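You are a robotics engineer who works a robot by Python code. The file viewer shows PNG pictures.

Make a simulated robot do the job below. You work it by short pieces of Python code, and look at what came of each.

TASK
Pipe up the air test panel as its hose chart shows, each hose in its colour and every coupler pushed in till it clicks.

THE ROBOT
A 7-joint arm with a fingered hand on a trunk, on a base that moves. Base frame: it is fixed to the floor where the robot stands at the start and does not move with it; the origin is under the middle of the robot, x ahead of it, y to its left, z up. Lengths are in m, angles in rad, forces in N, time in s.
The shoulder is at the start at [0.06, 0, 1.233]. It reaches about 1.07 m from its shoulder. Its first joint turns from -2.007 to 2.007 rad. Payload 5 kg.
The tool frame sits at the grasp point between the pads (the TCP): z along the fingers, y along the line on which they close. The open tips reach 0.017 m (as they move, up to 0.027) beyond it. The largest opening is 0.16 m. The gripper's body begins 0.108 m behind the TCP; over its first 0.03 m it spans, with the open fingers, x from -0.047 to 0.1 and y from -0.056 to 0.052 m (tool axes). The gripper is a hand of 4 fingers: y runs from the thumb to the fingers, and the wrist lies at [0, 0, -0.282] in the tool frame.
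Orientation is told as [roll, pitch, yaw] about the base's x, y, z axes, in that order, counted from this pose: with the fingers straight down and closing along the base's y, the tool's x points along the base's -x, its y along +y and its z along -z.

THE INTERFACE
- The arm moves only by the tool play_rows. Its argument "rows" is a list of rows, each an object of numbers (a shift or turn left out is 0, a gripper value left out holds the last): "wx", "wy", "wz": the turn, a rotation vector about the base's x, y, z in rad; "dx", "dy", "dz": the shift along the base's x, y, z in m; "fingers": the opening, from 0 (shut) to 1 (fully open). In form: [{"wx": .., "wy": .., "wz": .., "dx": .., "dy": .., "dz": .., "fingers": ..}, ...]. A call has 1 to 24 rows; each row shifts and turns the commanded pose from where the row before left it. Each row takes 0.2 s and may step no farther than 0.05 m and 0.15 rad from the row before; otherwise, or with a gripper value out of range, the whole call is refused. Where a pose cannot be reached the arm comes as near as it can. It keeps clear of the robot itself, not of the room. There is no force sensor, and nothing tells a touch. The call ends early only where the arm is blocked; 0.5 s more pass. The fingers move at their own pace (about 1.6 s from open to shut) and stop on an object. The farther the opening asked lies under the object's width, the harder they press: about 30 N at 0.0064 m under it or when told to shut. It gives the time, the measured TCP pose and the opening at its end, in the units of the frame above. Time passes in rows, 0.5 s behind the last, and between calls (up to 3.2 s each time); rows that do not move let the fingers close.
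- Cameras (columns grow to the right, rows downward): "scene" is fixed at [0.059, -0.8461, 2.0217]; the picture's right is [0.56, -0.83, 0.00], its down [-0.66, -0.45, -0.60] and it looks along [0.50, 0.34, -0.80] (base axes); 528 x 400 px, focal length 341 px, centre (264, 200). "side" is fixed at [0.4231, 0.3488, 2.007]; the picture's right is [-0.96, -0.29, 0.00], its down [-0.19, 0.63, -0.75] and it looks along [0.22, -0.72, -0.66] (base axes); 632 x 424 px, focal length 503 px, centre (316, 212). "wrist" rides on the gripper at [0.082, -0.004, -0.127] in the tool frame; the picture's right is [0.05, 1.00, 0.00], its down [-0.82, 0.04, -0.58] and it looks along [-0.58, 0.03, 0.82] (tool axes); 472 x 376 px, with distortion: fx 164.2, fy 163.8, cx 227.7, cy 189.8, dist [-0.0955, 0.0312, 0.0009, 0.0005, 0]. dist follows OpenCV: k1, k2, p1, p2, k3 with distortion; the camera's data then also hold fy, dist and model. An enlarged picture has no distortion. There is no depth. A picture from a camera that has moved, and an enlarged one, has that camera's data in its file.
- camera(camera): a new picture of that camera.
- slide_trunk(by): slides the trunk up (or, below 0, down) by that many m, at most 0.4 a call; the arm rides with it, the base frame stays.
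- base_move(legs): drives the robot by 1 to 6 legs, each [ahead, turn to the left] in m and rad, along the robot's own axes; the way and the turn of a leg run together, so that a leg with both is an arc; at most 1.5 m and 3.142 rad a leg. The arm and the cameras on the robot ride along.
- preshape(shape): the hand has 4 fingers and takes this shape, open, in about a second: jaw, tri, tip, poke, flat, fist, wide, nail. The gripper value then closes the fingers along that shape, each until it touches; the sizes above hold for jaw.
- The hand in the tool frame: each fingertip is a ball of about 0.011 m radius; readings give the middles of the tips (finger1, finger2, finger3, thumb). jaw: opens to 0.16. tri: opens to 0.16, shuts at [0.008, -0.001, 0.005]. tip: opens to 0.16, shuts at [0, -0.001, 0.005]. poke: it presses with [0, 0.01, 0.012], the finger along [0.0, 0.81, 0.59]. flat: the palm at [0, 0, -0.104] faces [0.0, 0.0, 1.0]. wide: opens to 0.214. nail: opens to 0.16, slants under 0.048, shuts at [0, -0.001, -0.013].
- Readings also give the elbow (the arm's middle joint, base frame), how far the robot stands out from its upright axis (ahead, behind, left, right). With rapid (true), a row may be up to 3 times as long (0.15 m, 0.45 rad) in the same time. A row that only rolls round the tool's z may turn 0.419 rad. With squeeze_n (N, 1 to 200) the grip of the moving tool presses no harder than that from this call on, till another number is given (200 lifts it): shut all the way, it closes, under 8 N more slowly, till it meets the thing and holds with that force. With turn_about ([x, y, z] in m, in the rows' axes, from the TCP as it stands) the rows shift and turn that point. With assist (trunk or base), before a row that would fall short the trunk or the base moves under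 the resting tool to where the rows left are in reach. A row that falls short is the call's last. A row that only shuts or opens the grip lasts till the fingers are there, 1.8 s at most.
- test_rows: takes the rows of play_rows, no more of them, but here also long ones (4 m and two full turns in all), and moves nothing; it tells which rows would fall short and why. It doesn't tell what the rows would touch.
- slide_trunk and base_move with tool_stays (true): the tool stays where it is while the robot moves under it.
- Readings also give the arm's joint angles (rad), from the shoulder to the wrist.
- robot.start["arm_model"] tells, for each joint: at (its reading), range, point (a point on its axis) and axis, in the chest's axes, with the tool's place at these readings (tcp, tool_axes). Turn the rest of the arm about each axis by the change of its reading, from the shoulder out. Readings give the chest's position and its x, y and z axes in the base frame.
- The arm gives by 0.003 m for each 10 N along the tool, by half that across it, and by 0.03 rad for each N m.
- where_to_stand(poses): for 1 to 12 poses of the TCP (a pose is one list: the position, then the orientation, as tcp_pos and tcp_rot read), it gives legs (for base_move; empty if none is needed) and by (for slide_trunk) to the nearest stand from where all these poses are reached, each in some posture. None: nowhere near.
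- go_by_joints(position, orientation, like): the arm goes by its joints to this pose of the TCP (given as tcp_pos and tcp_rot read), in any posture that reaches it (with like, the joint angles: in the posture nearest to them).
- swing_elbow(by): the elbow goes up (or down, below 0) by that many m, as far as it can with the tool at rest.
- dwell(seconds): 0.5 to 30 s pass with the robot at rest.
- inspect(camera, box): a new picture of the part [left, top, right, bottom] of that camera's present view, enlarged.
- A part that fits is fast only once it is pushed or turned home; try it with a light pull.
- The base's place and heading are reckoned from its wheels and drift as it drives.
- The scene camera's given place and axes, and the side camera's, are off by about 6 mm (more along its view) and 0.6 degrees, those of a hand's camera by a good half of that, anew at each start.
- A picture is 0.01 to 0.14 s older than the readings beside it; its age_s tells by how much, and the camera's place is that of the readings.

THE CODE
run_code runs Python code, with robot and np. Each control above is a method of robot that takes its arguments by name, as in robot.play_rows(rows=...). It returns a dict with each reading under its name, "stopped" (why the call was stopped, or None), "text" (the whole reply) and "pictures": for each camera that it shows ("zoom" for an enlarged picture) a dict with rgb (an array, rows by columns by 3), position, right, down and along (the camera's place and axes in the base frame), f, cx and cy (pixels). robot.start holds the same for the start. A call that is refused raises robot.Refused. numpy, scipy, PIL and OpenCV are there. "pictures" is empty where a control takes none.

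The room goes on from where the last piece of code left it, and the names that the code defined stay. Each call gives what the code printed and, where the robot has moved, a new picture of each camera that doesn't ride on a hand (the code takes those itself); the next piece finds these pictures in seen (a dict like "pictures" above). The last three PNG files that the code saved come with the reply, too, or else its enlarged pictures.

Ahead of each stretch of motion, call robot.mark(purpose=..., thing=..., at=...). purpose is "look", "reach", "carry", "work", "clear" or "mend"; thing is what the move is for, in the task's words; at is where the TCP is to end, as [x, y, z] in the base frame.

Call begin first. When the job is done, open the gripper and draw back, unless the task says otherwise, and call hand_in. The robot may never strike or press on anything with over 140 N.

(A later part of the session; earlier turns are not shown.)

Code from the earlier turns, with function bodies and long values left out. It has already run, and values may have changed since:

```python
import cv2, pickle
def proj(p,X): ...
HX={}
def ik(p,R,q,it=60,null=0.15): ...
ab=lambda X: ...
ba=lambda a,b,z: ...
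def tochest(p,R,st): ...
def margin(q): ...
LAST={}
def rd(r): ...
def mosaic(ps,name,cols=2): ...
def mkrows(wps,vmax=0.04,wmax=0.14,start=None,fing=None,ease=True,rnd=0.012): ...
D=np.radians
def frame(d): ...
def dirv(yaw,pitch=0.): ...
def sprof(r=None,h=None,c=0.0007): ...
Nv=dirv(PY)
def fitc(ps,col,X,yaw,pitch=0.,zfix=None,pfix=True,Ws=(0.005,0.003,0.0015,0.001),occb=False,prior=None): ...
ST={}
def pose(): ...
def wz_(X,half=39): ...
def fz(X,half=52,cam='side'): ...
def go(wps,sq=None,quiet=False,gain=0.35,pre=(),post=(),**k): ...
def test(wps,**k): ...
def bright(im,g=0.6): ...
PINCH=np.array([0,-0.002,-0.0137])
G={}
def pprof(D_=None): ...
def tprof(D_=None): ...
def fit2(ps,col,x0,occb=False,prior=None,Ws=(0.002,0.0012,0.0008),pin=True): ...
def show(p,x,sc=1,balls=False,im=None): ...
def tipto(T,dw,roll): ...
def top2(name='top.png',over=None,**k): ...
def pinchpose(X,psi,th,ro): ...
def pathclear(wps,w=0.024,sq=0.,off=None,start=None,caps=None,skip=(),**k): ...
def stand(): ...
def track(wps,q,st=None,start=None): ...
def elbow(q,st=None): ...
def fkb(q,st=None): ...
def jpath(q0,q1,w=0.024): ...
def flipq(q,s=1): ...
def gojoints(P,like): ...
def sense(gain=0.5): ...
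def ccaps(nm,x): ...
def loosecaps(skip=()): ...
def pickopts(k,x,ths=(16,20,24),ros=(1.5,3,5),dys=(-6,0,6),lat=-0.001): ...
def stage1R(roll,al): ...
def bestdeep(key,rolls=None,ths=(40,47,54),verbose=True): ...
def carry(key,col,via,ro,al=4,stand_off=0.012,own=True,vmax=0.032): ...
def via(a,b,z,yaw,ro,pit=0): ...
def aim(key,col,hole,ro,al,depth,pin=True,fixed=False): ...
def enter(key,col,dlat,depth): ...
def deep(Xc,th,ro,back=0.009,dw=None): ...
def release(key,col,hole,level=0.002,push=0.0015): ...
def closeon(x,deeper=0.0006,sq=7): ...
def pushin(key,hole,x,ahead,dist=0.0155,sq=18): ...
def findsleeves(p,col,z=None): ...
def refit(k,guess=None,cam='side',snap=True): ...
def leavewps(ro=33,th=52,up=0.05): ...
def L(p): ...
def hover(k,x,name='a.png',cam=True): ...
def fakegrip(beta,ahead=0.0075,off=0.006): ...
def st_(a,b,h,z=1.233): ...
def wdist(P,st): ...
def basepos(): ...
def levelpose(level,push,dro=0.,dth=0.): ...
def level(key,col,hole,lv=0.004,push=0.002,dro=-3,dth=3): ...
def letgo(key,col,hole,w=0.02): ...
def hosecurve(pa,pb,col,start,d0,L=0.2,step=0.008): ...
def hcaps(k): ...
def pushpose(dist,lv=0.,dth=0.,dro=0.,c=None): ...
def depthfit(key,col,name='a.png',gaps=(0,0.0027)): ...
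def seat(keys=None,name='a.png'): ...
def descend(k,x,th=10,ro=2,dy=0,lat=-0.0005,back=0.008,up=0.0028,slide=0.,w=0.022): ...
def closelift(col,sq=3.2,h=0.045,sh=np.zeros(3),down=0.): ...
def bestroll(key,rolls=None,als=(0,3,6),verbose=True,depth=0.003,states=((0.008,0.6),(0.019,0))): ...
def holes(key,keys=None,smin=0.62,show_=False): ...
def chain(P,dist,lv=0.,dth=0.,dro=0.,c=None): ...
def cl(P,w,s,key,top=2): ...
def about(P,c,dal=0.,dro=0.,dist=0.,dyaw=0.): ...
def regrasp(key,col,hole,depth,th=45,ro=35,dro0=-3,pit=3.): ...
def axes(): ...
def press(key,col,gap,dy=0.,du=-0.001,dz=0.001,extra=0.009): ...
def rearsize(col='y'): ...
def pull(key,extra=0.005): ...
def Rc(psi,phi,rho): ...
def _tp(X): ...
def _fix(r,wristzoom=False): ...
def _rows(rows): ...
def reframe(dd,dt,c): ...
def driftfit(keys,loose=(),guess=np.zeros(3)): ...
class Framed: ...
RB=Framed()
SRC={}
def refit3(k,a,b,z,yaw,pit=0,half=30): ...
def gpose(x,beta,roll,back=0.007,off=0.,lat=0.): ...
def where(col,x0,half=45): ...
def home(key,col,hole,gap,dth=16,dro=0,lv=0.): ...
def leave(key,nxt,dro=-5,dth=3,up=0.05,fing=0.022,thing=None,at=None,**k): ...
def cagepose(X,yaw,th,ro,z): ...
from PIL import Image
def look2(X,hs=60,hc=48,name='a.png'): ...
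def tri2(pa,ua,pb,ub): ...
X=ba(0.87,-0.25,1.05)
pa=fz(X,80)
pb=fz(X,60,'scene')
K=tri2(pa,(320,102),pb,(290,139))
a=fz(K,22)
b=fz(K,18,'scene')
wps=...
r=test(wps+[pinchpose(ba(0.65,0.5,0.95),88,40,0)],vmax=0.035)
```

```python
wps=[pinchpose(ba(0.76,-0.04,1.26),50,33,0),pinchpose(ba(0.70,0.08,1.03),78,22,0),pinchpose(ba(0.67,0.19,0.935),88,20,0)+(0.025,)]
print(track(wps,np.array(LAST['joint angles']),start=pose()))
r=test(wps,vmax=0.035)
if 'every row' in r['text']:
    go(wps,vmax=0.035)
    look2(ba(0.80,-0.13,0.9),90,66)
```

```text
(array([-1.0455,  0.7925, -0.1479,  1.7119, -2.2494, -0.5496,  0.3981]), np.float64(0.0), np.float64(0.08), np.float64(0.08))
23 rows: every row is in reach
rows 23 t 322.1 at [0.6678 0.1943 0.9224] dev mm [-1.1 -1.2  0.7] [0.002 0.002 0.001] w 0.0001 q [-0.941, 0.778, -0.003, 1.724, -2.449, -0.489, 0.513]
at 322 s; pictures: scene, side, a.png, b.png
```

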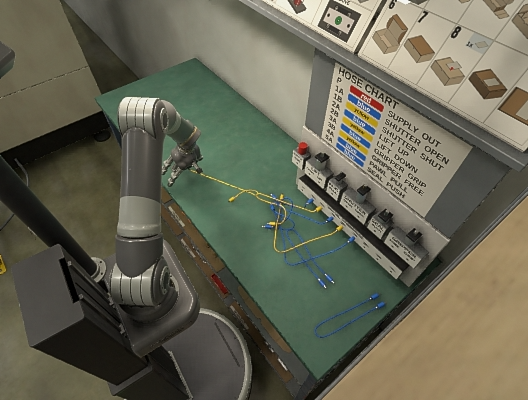

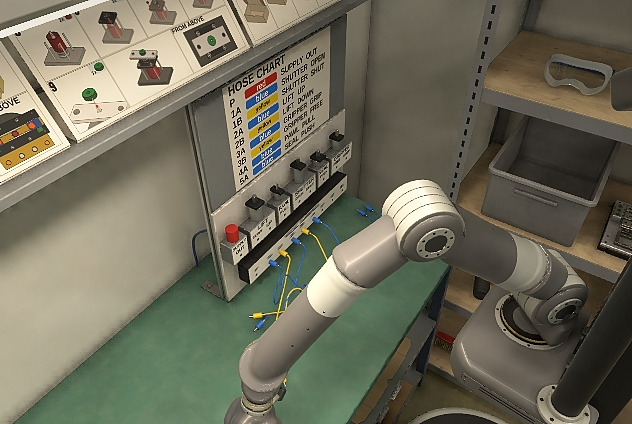

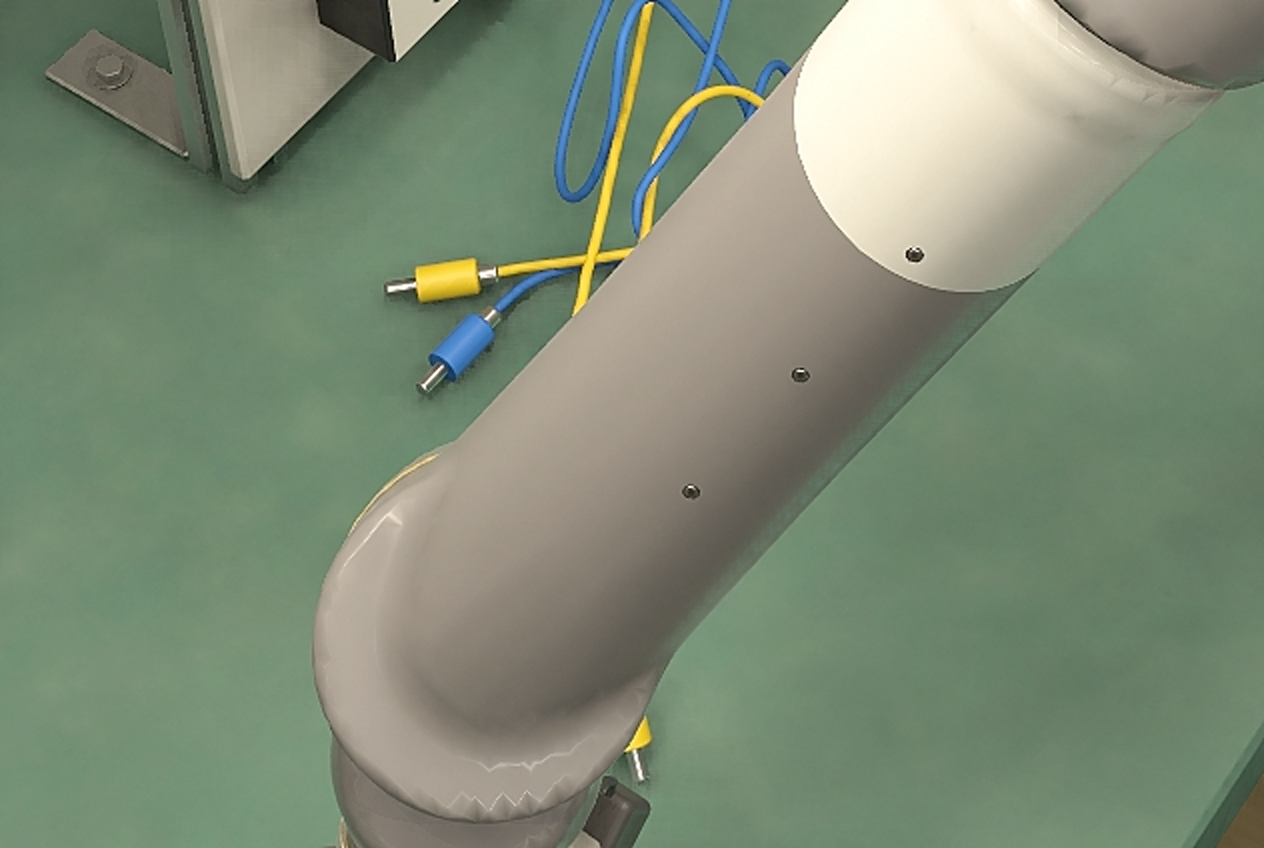

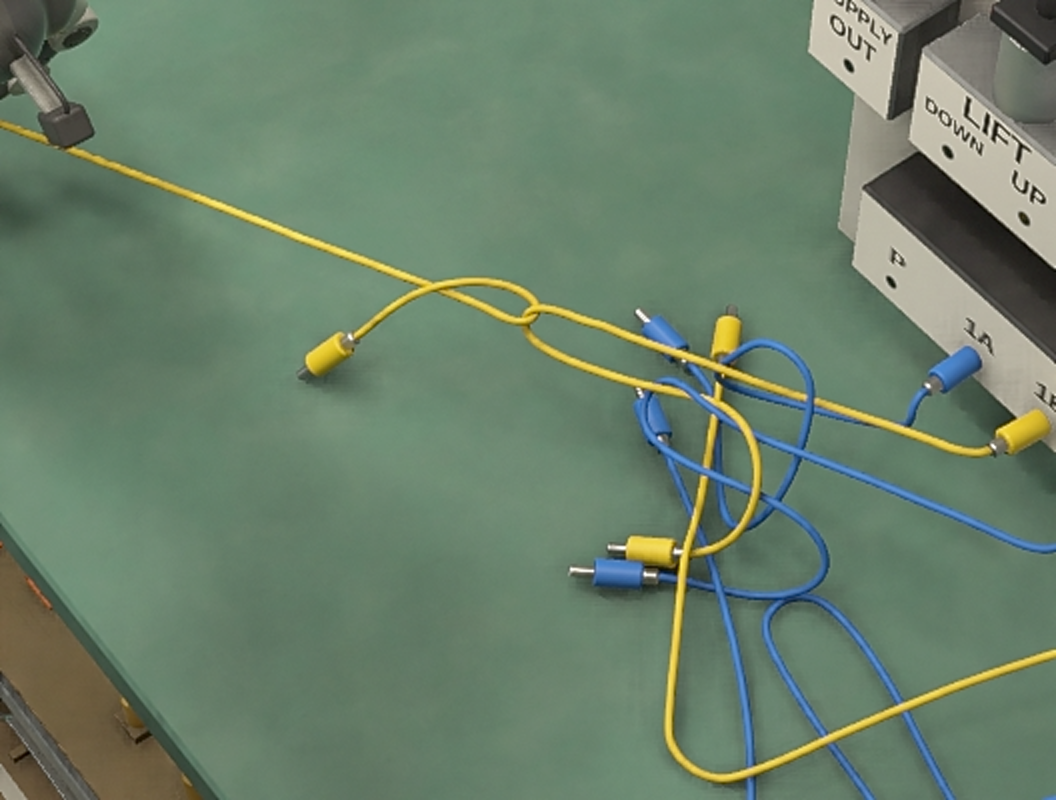

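```python
wps=[pinchpose(ba(0.65,0.33,0.935),88,28,0)]
go(wps,vmax=0.025)
def look1(X,hc=66,cam='scene'):
    b=fz(X,hc,cam);Image.fromarray(cv2.resize(bright(b['rgb'],.8),None,fx=2,fy=2,interpolation=cv2.INTER_CUBIC)).save('a.png');return b
b=look1(ba(0.78,-0.05,0.9))
```

```text
rows 8 t 324.3 at [0.6473 0.3368 0.9228] dev mm [-2.6  0.8 -0.2] [-0.003 -0.004  0.005] w 0.0001 q [-1.08, 0.946, -0.003, 1.426, -2.377, -0.487, 0.6]
at 324 s; pictures: scene, side, a.png
```

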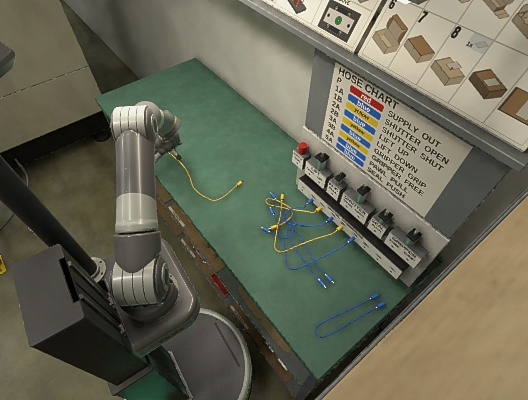

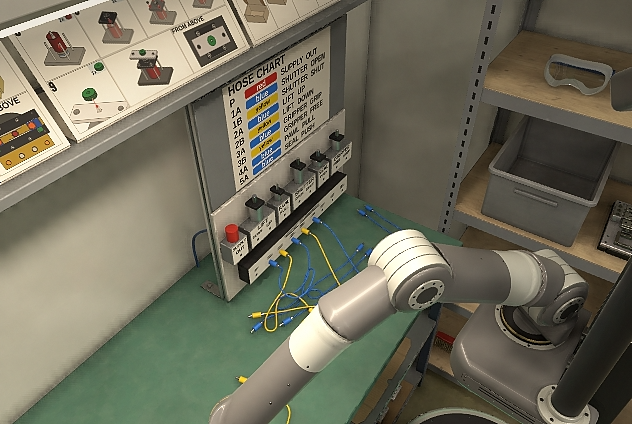

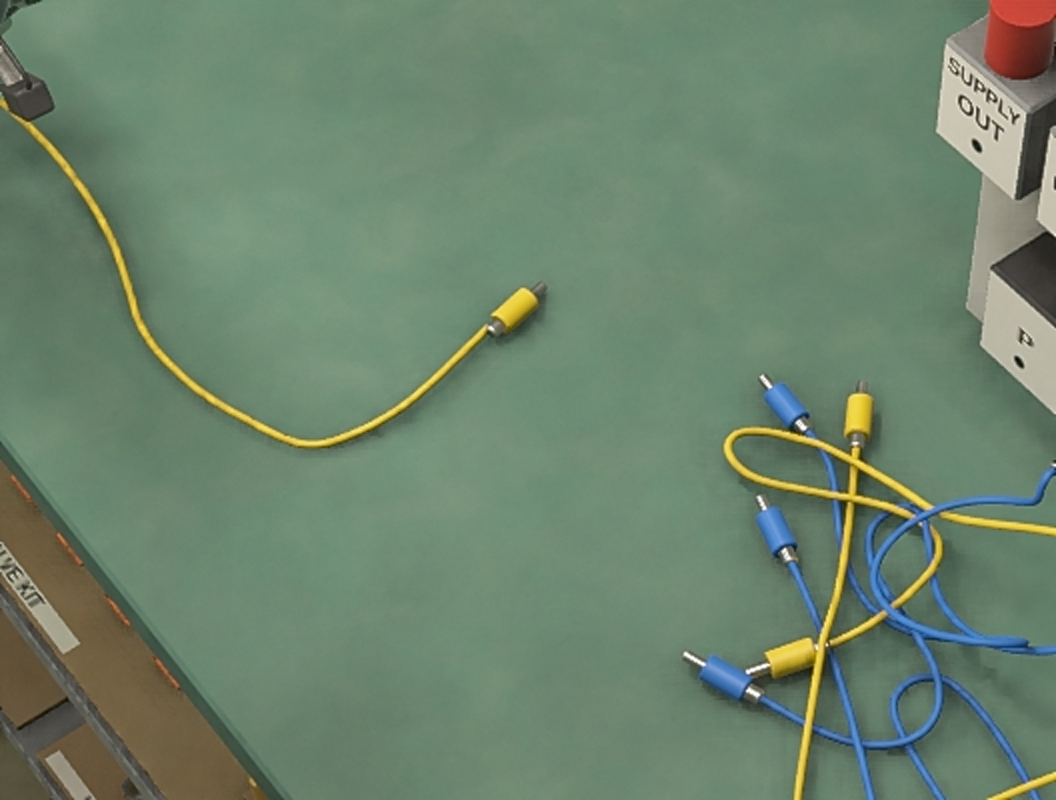

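```python
top2()
```

```text
at 324 s; pictures: top.png
```

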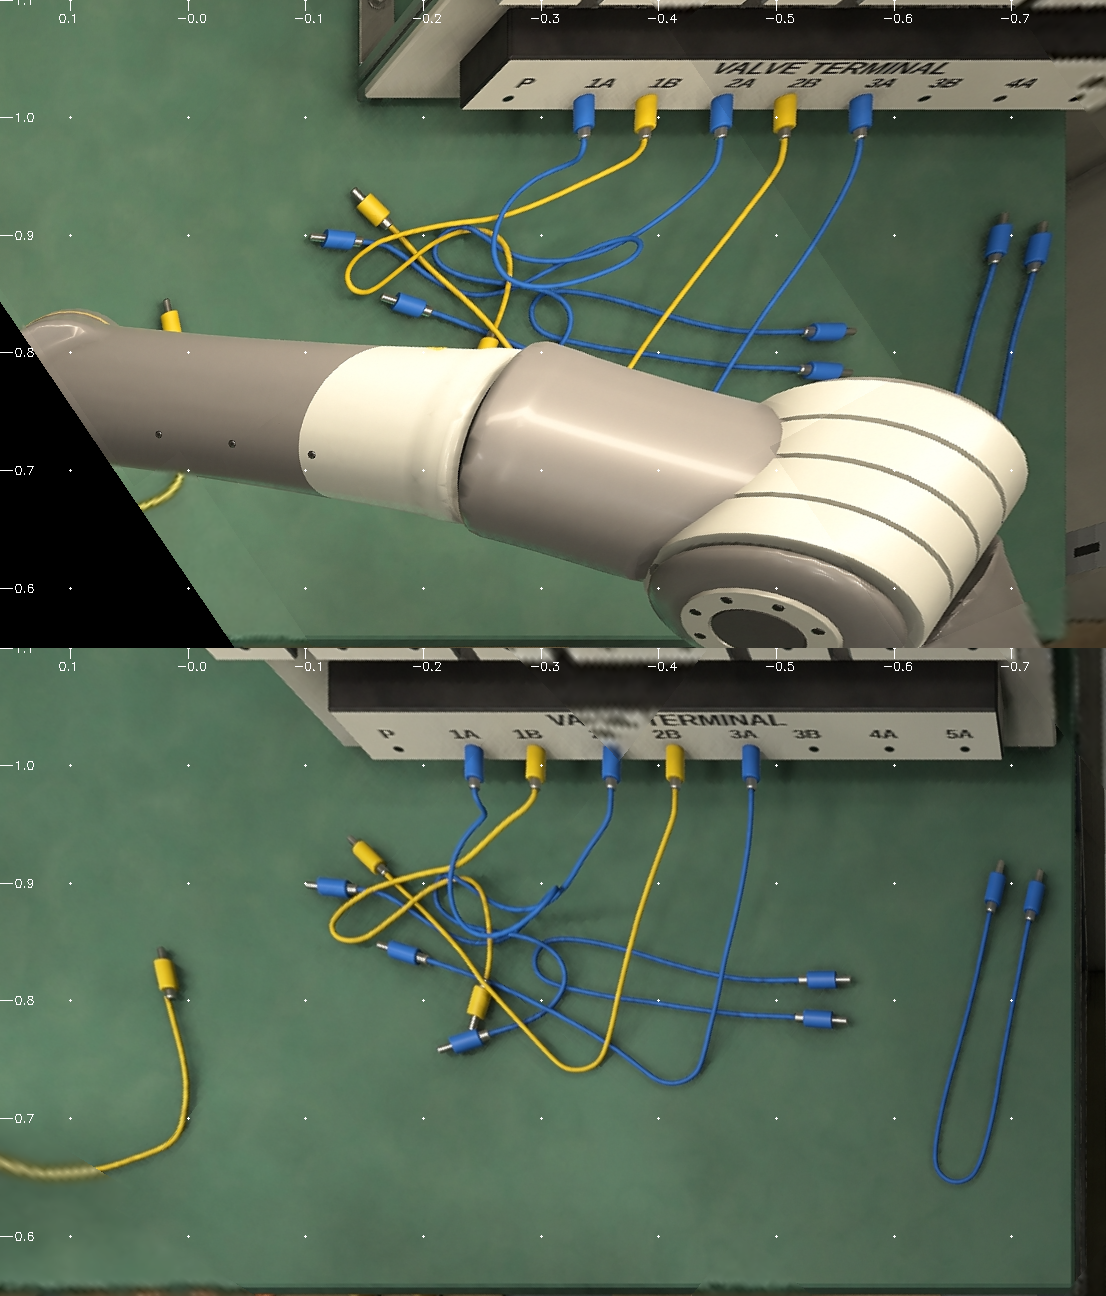

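```python
p,R=pose();q=wz_(p+R@(PINCH+[-0.02,0,0.012]),30)
best=[]
for be in(5,20,35):
    d=np.array([-np.cos(D(be)),0,np.sin(D(be))]);c=np.array([-0.004,-0.001,-0.005])+0.021*d;dw=R@d;X=p+R@c
    try:
        x,n,e=fitc([q],'y',X,np.arctan2(dw[1],dw[0]),np.arcsin(dw[2]),occb=True,pfix=False,Ws=(0.005,0.003,0.0015));x,info=fit2([q],'y',x,True)
        dt=R.T@dirv(x[3],x[4]);print(be,np.round(1000*R.T@(x[:3]-p),1),np.round(dt,3),np.degrees(np.arctan2(dt[2],-dt[0])),n,e,info);best.append(show(q,x,2))
    except Exception as ex: print(be,ex)
mosaic([bright(b,.6)[:,200:744] for b in best],'a.png',3)
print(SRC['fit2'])
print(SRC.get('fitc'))
```

```text
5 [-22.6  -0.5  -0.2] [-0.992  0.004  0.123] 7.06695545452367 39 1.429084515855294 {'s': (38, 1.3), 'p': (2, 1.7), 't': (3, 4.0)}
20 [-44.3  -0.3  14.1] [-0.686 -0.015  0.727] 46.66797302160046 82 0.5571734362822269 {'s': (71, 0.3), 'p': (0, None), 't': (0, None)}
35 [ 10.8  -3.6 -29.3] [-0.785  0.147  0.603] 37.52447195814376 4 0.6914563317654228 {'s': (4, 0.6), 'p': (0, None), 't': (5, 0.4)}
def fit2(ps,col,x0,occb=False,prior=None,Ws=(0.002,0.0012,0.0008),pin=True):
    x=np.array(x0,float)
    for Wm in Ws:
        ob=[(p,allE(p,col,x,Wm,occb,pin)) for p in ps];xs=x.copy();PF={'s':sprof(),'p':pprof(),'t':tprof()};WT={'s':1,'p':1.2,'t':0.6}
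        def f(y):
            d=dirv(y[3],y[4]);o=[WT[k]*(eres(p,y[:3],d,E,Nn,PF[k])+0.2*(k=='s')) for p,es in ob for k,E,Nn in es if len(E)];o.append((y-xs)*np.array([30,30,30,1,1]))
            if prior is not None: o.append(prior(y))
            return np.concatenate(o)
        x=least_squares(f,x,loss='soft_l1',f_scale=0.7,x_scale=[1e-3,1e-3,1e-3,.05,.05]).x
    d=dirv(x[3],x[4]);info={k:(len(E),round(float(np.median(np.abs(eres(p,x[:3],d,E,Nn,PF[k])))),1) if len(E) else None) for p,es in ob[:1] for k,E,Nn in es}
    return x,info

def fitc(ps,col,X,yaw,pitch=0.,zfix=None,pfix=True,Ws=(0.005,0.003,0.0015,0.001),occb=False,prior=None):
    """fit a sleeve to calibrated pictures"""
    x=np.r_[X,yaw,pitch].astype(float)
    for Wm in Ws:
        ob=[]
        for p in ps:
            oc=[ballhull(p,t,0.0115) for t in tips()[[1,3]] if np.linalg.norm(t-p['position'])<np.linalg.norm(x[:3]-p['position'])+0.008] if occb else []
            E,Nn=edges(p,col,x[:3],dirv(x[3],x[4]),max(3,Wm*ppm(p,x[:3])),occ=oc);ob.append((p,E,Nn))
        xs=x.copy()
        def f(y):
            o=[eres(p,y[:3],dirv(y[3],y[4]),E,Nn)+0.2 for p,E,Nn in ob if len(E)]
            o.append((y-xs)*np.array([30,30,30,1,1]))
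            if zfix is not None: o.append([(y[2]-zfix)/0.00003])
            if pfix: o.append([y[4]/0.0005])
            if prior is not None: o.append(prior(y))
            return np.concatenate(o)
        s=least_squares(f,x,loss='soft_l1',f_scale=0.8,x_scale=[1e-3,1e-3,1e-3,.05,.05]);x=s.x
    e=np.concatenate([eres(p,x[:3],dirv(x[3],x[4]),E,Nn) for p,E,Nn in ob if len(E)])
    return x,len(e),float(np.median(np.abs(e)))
at 324 s; pictures: a.png
```

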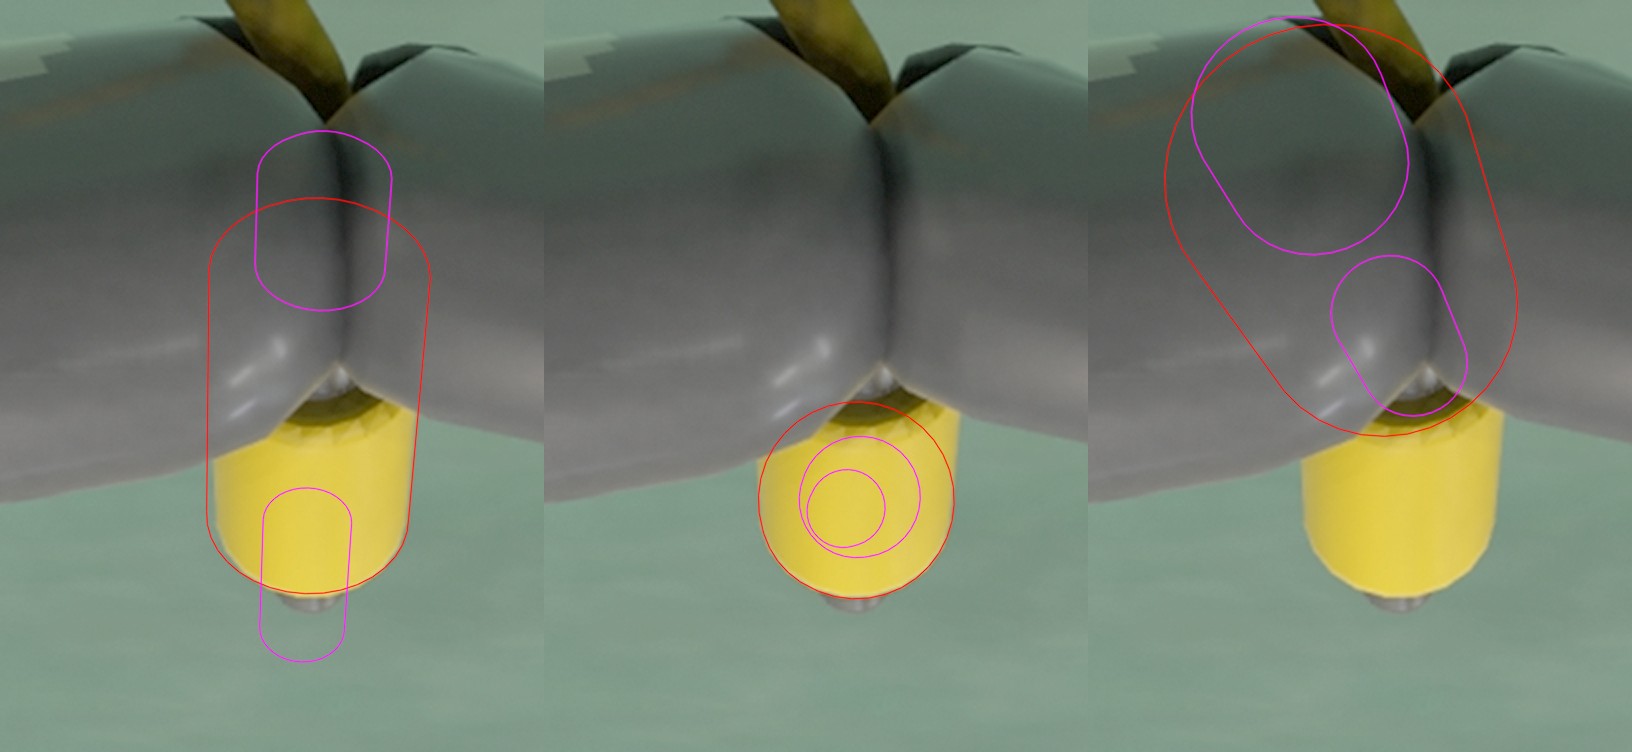

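```python
best=[]
for be,c in((18,(-0.030,-0.0005,0.004)),(23,(-0.031,-0.0005,0.006)),(28,(-0.033,-0.0005,0.007))):
    d=np.array([-np.cos(D(be)),0,np.sin(D(be))]);dw=R@d;X=p+R@np.array(c);x0=np.r_[X,np.arctan2(dw[1],dw[0]),np.arcsin(dw[2])]
    x,n,e=fitc([q],'y',X,x0[3],x0[4],occb=True,pfix=False,Ws=(0.002,0.0015,0.001),prior=lambda y:(y[3:]-x0[3:])/0.005)
    dt=R.T@dirv(x[3],x[4]);cc=R.T@(x[:3]-p);print(be,np.round(1000*cc,1),np.round(dt,3),np.degrees(np.arctan2(dt[2],-dt[0])),n,e,'tail end',np.round(1000*(cc-0.021*dt),1))
    im=show(q,x,2);_,e1,e2=frame(dirv(x[3],x[4]));t=np.linspace(0,2*np.pi,40)[:,None];ring=x[:3]-0.012*dirv(x[3],x[4])+0.007*(np.cos(t)*e1+np.sin(t)*e2)
    cv2.polylines(im,[((proj(q,ring)*2-.5)*16).astype(np.int32)],True,(0,255,255),1,cv2.LINE_AA,4);best.append(im)
mosaic([bright(b,.6)[:,200:744] for b in best],'a.png',3)
import inspect as _i
print(sprof(),pprof(),tprof())
```

```text
18 [-31.5  -0.1   7.2] [-0.951  0.004  0.309] 18.023837253842807 43 0.36484614276054117 tail end [-11.5  -0.2   0.7]
23 [-31.1  -0.2   5.8] [-0.92   0.008  0.391] 23.015063569145216 44 0.29620072728971536 tail end [-11.8  -0.3  -2.4]
28 [-31.6  -0.2   5.2] [-0.883  0.006  0.47 ] 28.010241795199605 47 0.3622578342933025 tail end [-13.   -0.3  -4.6]
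[(-0.012, 0.00613), (-0.011300000000000001, 0.00683), (0.011300000000000001, 0.00683), (0.012, 0.00613)] [(0.012, 0.003), (0.0235, 0.003), (0.024, 0.0025)] [(-0.012, 0.004), (-0.0193, 0.004), (-0.02, 0.0033)]
at 324 s; pictures: a.png
```

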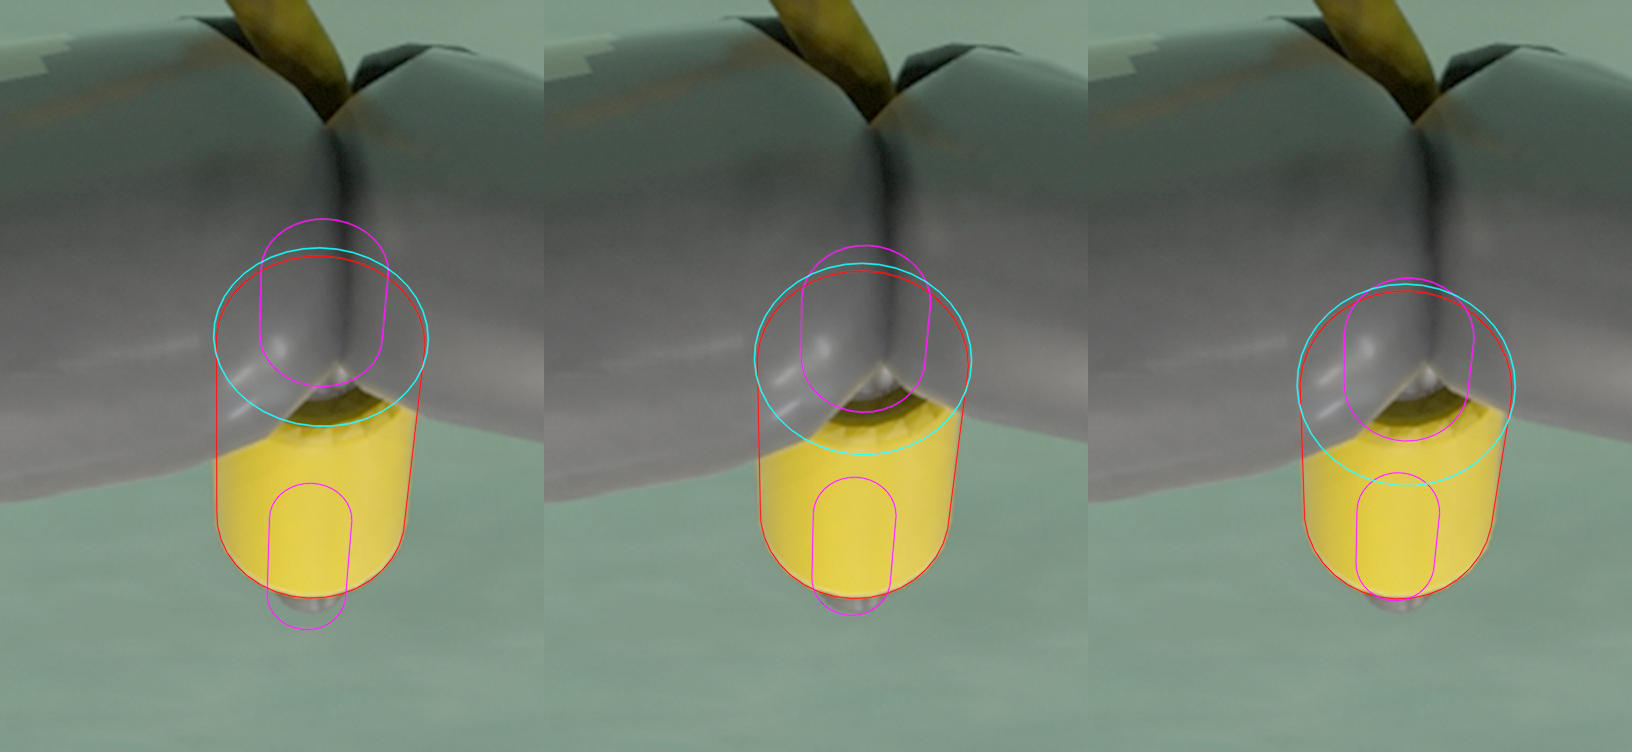

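```python
G['c']=np.array([-0.030,-0.0002,0.0045]);G['d']=np.array([-np.cos(D(22)),0,np.sin(D(22))])
wps=[pinchpose(ba(0.71,0.22,1.18),62,30,0),pinchpose(ba(0.74,0.03,1.42),30,33,0),pinchpose(ba(0.70,-0.33,1.43),-5,27,0),pinchpose(ba(0.685,-0.39,1.405),-12,25,0)+(0.025,)]
w2=[pinchpose(ba(0.68,-0.55,1.21),-25,15,0),pinchpose(ba(0.73,-0.61,1.11),-12,15,5),pinchpose(ba(0.85,-0.595,0.99),0,20,22),tipto(HX['3B']-0.02*Nv,Nv,D(35))]
print(track(wps,np.array(LAST['joint angles']),start=pose()),track(wps+w2,np.array(LAST['joint angles']),start=pose()))
pathclear(wps+w2,w=0.001,sq=1);r=test(wps+w2)
if 'every row' in r['text']:
    RB.mark(purpose='carry',thing='yellow hose to socket 3B',at=L(w2[-1][0]))
    go(wps,vmax=0.042)
    look2(ba(0.70,-0.40,0.98),90,70)
```

```text
(array([ 0.2734, -0.3142,  0.1592,  1.9427, -2.7024, -1.3476,  1.9507]), np.float64(0.0858), np.float64(0.0), np.float64(0.34)) (array([ 0.5632,  0.9341,  0.0191,  1.5031, -1.9405, -1.12  ,  0.7283]), np.float64(0.0861), np.float64(0.0), np.float64(0.34))
clear 205 [(36.8, 204, 'front', 'terminal'), (48.1, 204, 'front', 'shutter'), (48.5, 1, 'rear', 'bench'), (50.3, 204, 'finger', '3A')]
21 rows: every row is in reach
resync 0.4493680025464602
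rows 27 t 328.6 at [0.7458 0.0567 1.3831] dev mm [ 54.7 445.9  -9.5] [-0.018 -0.135  0.793] w 0.0001 q [-1.895, 0.059, -1.11, 1.637, -2.875, -1.068, 1.995]
at 329 s; pictures: scene, side, a.png, b.png
```

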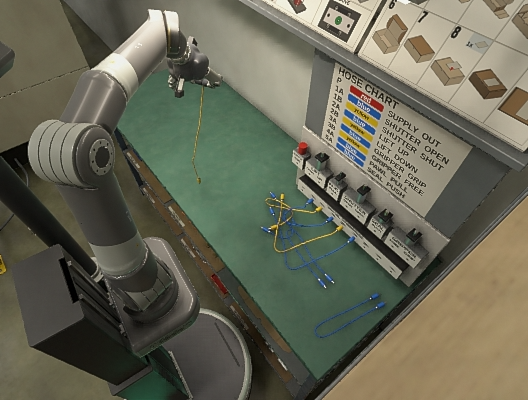

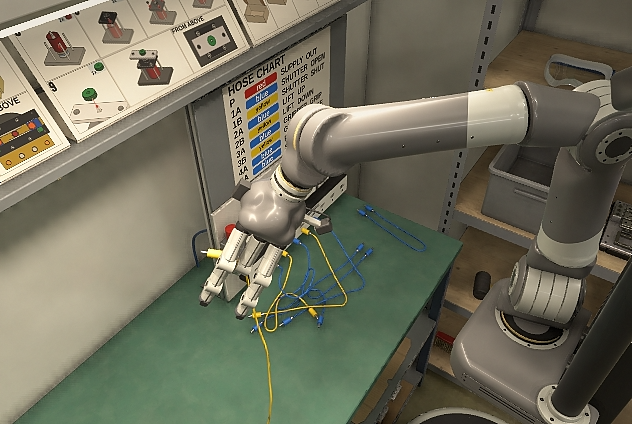

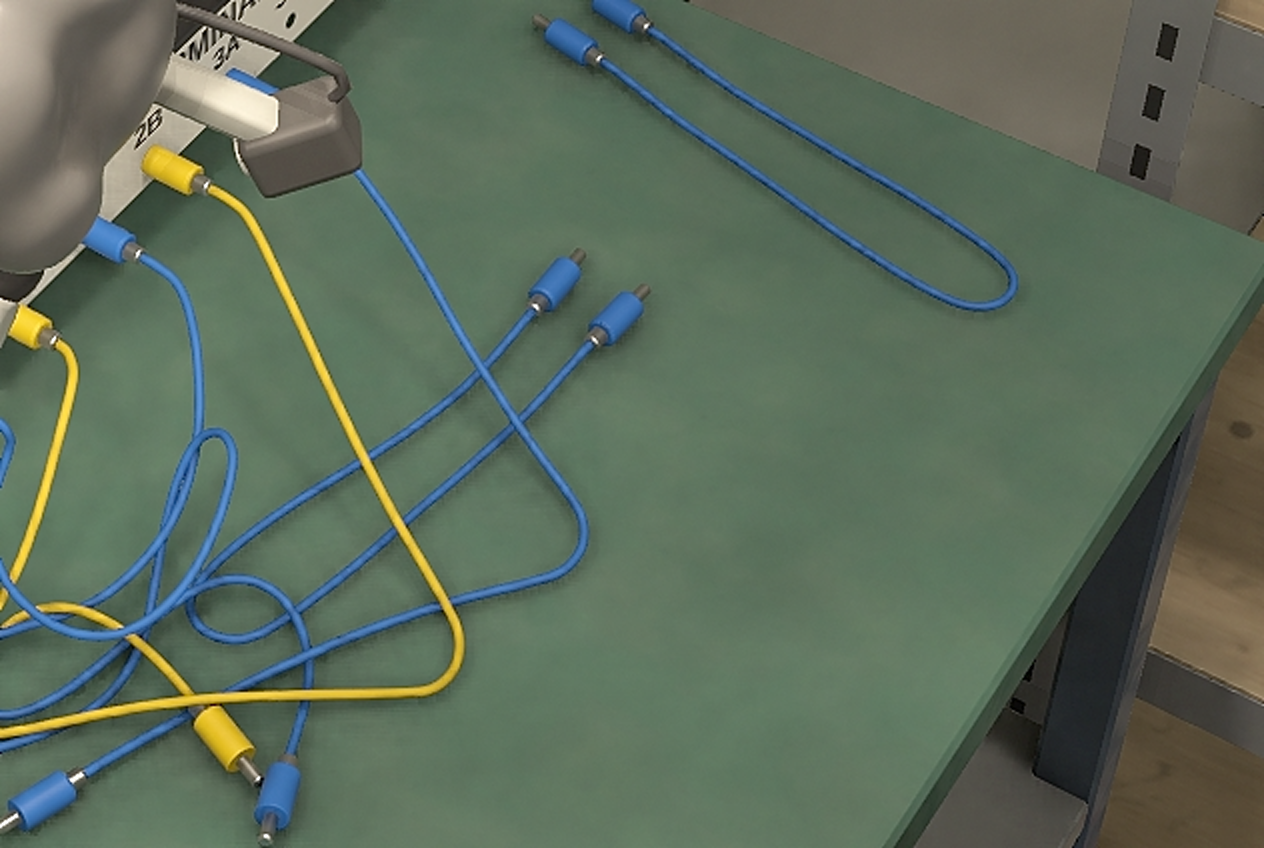

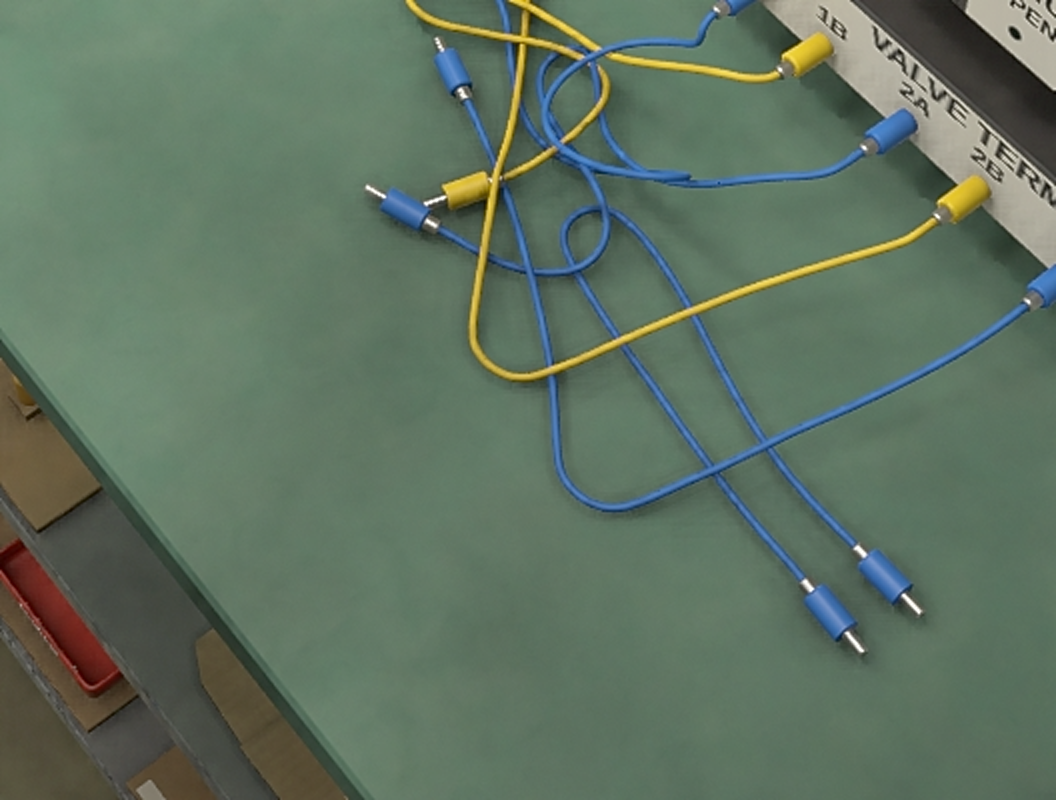

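```python
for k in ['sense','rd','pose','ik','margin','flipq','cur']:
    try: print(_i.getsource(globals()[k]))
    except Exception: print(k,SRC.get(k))
print([j['range'] for j in robot.start['arm_model']['joints']] if 'joints' in robot.start['arm_model'] else robot.start['arm_model'])
print(LAST);print(ab(pose()[0]),ab(ST['cmd'][0]),ST['dev'])
```

```text
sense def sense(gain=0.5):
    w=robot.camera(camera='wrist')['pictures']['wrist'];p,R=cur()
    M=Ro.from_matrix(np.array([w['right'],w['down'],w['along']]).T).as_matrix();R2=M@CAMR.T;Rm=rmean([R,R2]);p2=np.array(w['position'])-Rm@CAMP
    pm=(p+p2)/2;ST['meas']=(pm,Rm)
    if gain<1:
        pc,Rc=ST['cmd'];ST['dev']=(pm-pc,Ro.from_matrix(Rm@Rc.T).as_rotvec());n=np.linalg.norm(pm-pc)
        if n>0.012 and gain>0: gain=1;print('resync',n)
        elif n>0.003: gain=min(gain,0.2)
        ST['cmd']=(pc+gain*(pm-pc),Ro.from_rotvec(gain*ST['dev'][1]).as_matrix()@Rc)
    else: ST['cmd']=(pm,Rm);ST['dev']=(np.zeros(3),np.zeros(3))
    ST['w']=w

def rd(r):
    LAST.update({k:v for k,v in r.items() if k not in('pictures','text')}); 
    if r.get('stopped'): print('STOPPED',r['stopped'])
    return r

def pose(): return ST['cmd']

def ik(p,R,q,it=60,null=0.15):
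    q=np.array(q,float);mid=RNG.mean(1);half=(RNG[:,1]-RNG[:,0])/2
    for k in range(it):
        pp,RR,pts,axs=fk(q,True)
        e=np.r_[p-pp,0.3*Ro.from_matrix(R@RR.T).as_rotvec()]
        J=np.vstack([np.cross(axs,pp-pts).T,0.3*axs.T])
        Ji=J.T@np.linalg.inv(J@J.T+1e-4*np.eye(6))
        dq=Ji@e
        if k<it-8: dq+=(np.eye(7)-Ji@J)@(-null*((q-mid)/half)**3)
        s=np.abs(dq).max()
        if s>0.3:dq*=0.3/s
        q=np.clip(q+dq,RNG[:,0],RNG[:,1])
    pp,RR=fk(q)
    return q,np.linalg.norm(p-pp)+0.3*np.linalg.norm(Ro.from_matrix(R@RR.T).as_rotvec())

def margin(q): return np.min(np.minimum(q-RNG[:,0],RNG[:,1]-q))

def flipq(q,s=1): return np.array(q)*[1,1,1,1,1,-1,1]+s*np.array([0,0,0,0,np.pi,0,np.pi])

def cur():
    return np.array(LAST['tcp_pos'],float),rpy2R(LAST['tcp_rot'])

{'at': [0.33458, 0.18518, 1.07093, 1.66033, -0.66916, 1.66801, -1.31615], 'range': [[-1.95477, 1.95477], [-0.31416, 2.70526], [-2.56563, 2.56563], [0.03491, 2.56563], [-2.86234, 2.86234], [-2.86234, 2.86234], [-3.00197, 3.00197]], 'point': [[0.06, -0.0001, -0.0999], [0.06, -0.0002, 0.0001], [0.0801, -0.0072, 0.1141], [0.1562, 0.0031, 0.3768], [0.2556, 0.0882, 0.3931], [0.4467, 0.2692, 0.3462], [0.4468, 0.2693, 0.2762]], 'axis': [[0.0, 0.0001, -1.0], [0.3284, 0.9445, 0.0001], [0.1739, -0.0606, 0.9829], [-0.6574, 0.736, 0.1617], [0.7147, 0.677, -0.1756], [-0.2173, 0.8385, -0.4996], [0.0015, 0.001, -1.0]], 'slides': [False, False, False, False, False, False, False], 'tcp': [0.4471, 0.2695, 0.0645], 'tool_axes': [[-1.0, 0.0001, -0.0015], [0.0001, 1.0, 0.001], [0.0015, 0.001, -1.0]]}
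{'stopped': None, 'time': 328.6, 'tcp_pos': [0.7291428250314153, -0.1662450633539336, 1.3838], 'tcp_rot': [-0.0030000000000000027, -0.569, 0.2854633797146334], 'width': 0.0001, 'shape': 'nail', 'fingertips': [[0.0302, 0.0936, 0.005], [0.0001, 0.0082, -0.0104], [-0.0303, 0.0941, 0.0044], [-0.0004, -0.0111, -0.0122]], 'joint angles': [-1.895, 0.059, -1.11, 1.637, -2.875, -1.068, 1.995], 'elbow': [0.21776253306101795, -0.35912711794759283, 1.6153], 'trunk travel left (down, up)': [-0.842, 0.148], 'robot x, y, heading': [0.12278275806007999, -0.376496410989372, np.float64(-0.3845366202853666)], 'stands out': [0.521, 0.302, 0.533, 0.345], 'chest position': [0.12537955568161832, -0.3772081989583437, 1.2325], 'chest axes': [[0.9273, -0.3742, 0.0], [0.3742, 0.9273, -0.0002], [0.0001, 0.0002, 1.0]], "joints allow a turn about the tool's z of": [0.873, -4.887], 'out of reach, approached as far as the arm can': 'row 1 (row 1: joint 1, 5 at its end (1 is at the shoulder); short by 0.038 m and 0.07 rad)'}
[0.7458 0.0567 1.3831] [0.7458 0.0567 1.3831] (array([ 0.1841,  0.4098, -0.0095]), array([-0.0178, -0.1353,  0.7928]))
at 329 s; pictures: none, as the robot has not moved
```

```python
def go(wps,sq=None,quiet=False,gain=0.35,pre=(),post=(),**k):
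    rows,poses=mkrows(wps,start=pose(),**k);rows=list(pre)+rows+list(post);n=len(rows);nc=-(-n//24);per=-(-n//nc);ok=True
    for i in range(0,n,per):
        kw=dict(rows=rows[i:i+per])
        if sq is not None: kw['squeeze_n']=sq
        r=rd(RB.play_rows(**kw));short=[k_ for k_ in r if 'out of reach' in k_]
        for k_ in short: print('SHORT',r[k_]);LAST.pop(k_,None)
        if r.get('stopped') or short: ok=False;break
    ST['cmd']=poses[-1];sense(gain if ok else 1)
    if not quiet: print('rows',n,'t',LAST['time'],'at',ab(pose()[0]),'dev mm',np.round(1000*ab(ST['dev'][0]),1),np.round(ST['dev'][1],3),'w',LAST['width'],'q',LAST['joint angles'])
    return ok
LAST.pop('out of reach, approached as far as the arm can',None)
print(robot is RB)
q0=np.array(LAST['joint angles'])
def pj(q0,q1,n=7):
    for t in np.linspace(0,1,n):
        p,R=fkb(q0+(q1-q0)*t);print('   ',np.round(ab(p+R@PINCH),3),'tilt',round(np.degrees(np.arccos(-R[2,2])),0))
for (a_,b_,z_,yw,th,ro) in((0.69,-0.38,1.43,-10,22,20),(0.69,-0.38,1.42,-25,30,20),(0.69,-0.38,1.42,-40,35,10)):
    P=pinchpose(ba(a_,b_,z_),yw,th,ro);q1,e=ik(*tochest(*P,stand()),[0.1,-0.1,0,1.9,-2.4,-1.2,1.6]);print(yw,th,ro,np.round(q1,2),round(e,4),round(margin(q1),2));pj(q0,q1)
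```

```text
False
-10 22 20 [ 0.67 -0.31  0.27  1.85 -2.13 -1.61  1.75] 0.0094 0.0
    [0.737 0.053 1.395] tilt 33.0
    [ 0.771 -0.047  1.383] tilt 28.0
    [ 0.78  -0.141  1.387] tilt 27.0
    [ 0.769 -0.223  1.4  ] tilt 28.0
    [ 0.745 -0.291  1.416] tilt 29.0
    [ 0.717 -0.342  1.426] tilt 30.0
    [ 0.692 -0.382  1.425] tilt 29.0
-25 30 20 [ 0.57 -0.31  0.25  2.04 -2.33 -1.25  1.92] 0.13 0.0
    [0.737 0.053 1.395] tilt 33.0
    [ 0.772 -0.042  1.372] tilt 29.0
    [ 0.784 -0.133  1.364] tilt 28.0
    [ 0.778 -0.215  1.364] tilt 29.0
    [ 0.759 -0.285  1.366] tilt 30.0
    [ 0.734 -0.344  1.363] tilt 30.0
    [ 0.707 -0.394  1.35 ] tilt 29.0
-40 35 10 [ 0.53 -0.31  0.42  2.04 -2.76 -1.16  2.44] 0.1625 0.0
    [0.737 0.053 1.395] tilt 33.0
    [ 0.772 -0.036  1.373] tilt 29.0
    [ 0.785 -0.122  1.365] tilt 28.0
    [ 0.781 -0.203  1.363] tilt 27.0
    [ 0.764 -0.274  1.36 ] tilt 26.0
    [ 0.739 -0.337  1.351] tilt 25.0
    [ 0.709 -0.393  1.332] tilt 23.0
at 329 s; pictures: none, as the robot has not moved
```

```python
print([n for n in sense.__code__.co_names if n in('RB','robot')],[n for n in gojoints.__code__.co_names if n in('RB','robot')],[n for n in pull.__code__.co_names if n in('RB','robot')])
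for (a_,b_,z_,yw,th,ro) in((0.70,-0.37,1.48,-5,5,18),(0.70,-0.37,1.46,0,10,20)):
    P=pinchpose(ba(a_,b_,z_),yw,th,ro);q1,e=ik(*tochest(*P,stand()),[0.1,-0.1,0,1.9,-2.4,-1.2,1.6]);print(yw,th,ro,np.round(q1,2),round(e,4),round(margin(q1),2));pj(q0,q1)
    w2=[pinchpose(ba(0.685,-0.41,1.37),-5,6,19),pinchpose(ba(0.68,-0.55,1.21),-10,8,20),pinchpose(ba(0.73,-0.61,1.11),-6,12,24),pinchpose(ba(0.85,-0.595,0.99),0,20,30),tipto(HX['3B']-0.02*Nv,Nv,D(35))]
    print(track(w2,q1,start=P))
```

```text
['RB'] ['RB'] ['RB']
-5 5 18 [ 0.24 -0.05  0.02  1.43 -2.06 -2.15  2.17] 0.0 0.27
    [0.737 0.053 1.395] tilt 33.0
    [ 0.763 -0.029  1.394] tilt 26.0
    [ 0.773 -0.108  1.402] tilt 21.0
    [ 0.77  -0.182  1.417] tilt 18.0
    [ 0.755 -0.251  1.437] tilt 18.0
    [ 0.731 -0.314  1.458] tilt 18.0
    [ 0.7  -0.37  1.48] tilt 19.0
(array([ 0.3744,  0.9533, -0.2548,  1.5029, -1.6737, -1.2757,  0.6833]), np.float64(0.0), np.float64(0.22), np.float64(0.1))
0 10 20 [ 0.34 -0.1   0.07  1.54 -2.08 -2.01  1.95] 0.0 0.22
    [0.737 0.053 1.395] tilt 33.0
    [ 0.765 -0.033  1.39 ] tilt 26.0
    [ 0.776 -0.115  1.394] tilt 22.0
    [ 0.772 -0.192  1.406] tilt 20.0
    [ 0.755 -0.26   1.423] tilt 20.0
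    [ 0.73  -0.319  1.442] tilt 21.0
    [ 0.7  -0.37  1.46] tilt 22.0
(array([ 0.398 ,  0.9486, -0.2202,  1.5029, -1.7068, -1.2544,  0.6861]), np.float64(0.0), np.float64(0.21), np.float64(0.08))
at 329 s; pictures: none, as the robot has not moved
```

```python
P=pinchpose(ba(0.695,-0.37,1.52),-5,5,18);q1,e=ik(*tochest(*P,stand()),[0.24,-0.05,0,1.4,-2.1,-2.1,2.1]);print(np.round(q1,2),e,margin(q1));pj(q0,q1)
RB.mark(purpose='carry',thing='yellow hose to socket 3B',at=L(w2[-1][0]))
gojoints(P,q1)
look2(ba(0.70,-0.38,0.98),90,70)
```

```text
[ 0.26 -0.02  0.03  1.29 -1.94 -2.33  2.32] 4.1725347002843626e-16 0.29246532224290556
    [0.737 0.053 1.395] tilt 33.0
    [ 0.761 -0.027  1.402] tilt 26.0
    [ 0.77  -0.103  1.417] tilt 21.0
    [ 0.766 -0.176  1.439] tilt 18.0
    [ 0.751 -0.245  1.465] tilt 18.0
    [ 0.727 -0.31   1.493] tilt 19.0
    [ 0.695 -0.37   1.52 ] tilt 19.0
t 335.9 at [ 0.6972 -0.364   1.5075] dev [ 1.4 -0.  -0.4] q [0.101, -0.026, -0.117, 1.3, -1.953, -2.321, 2.318] elbow [ 0.32 -0.34  1.62]
at 336 s; pictures: scene, side, a.png, b.png
```

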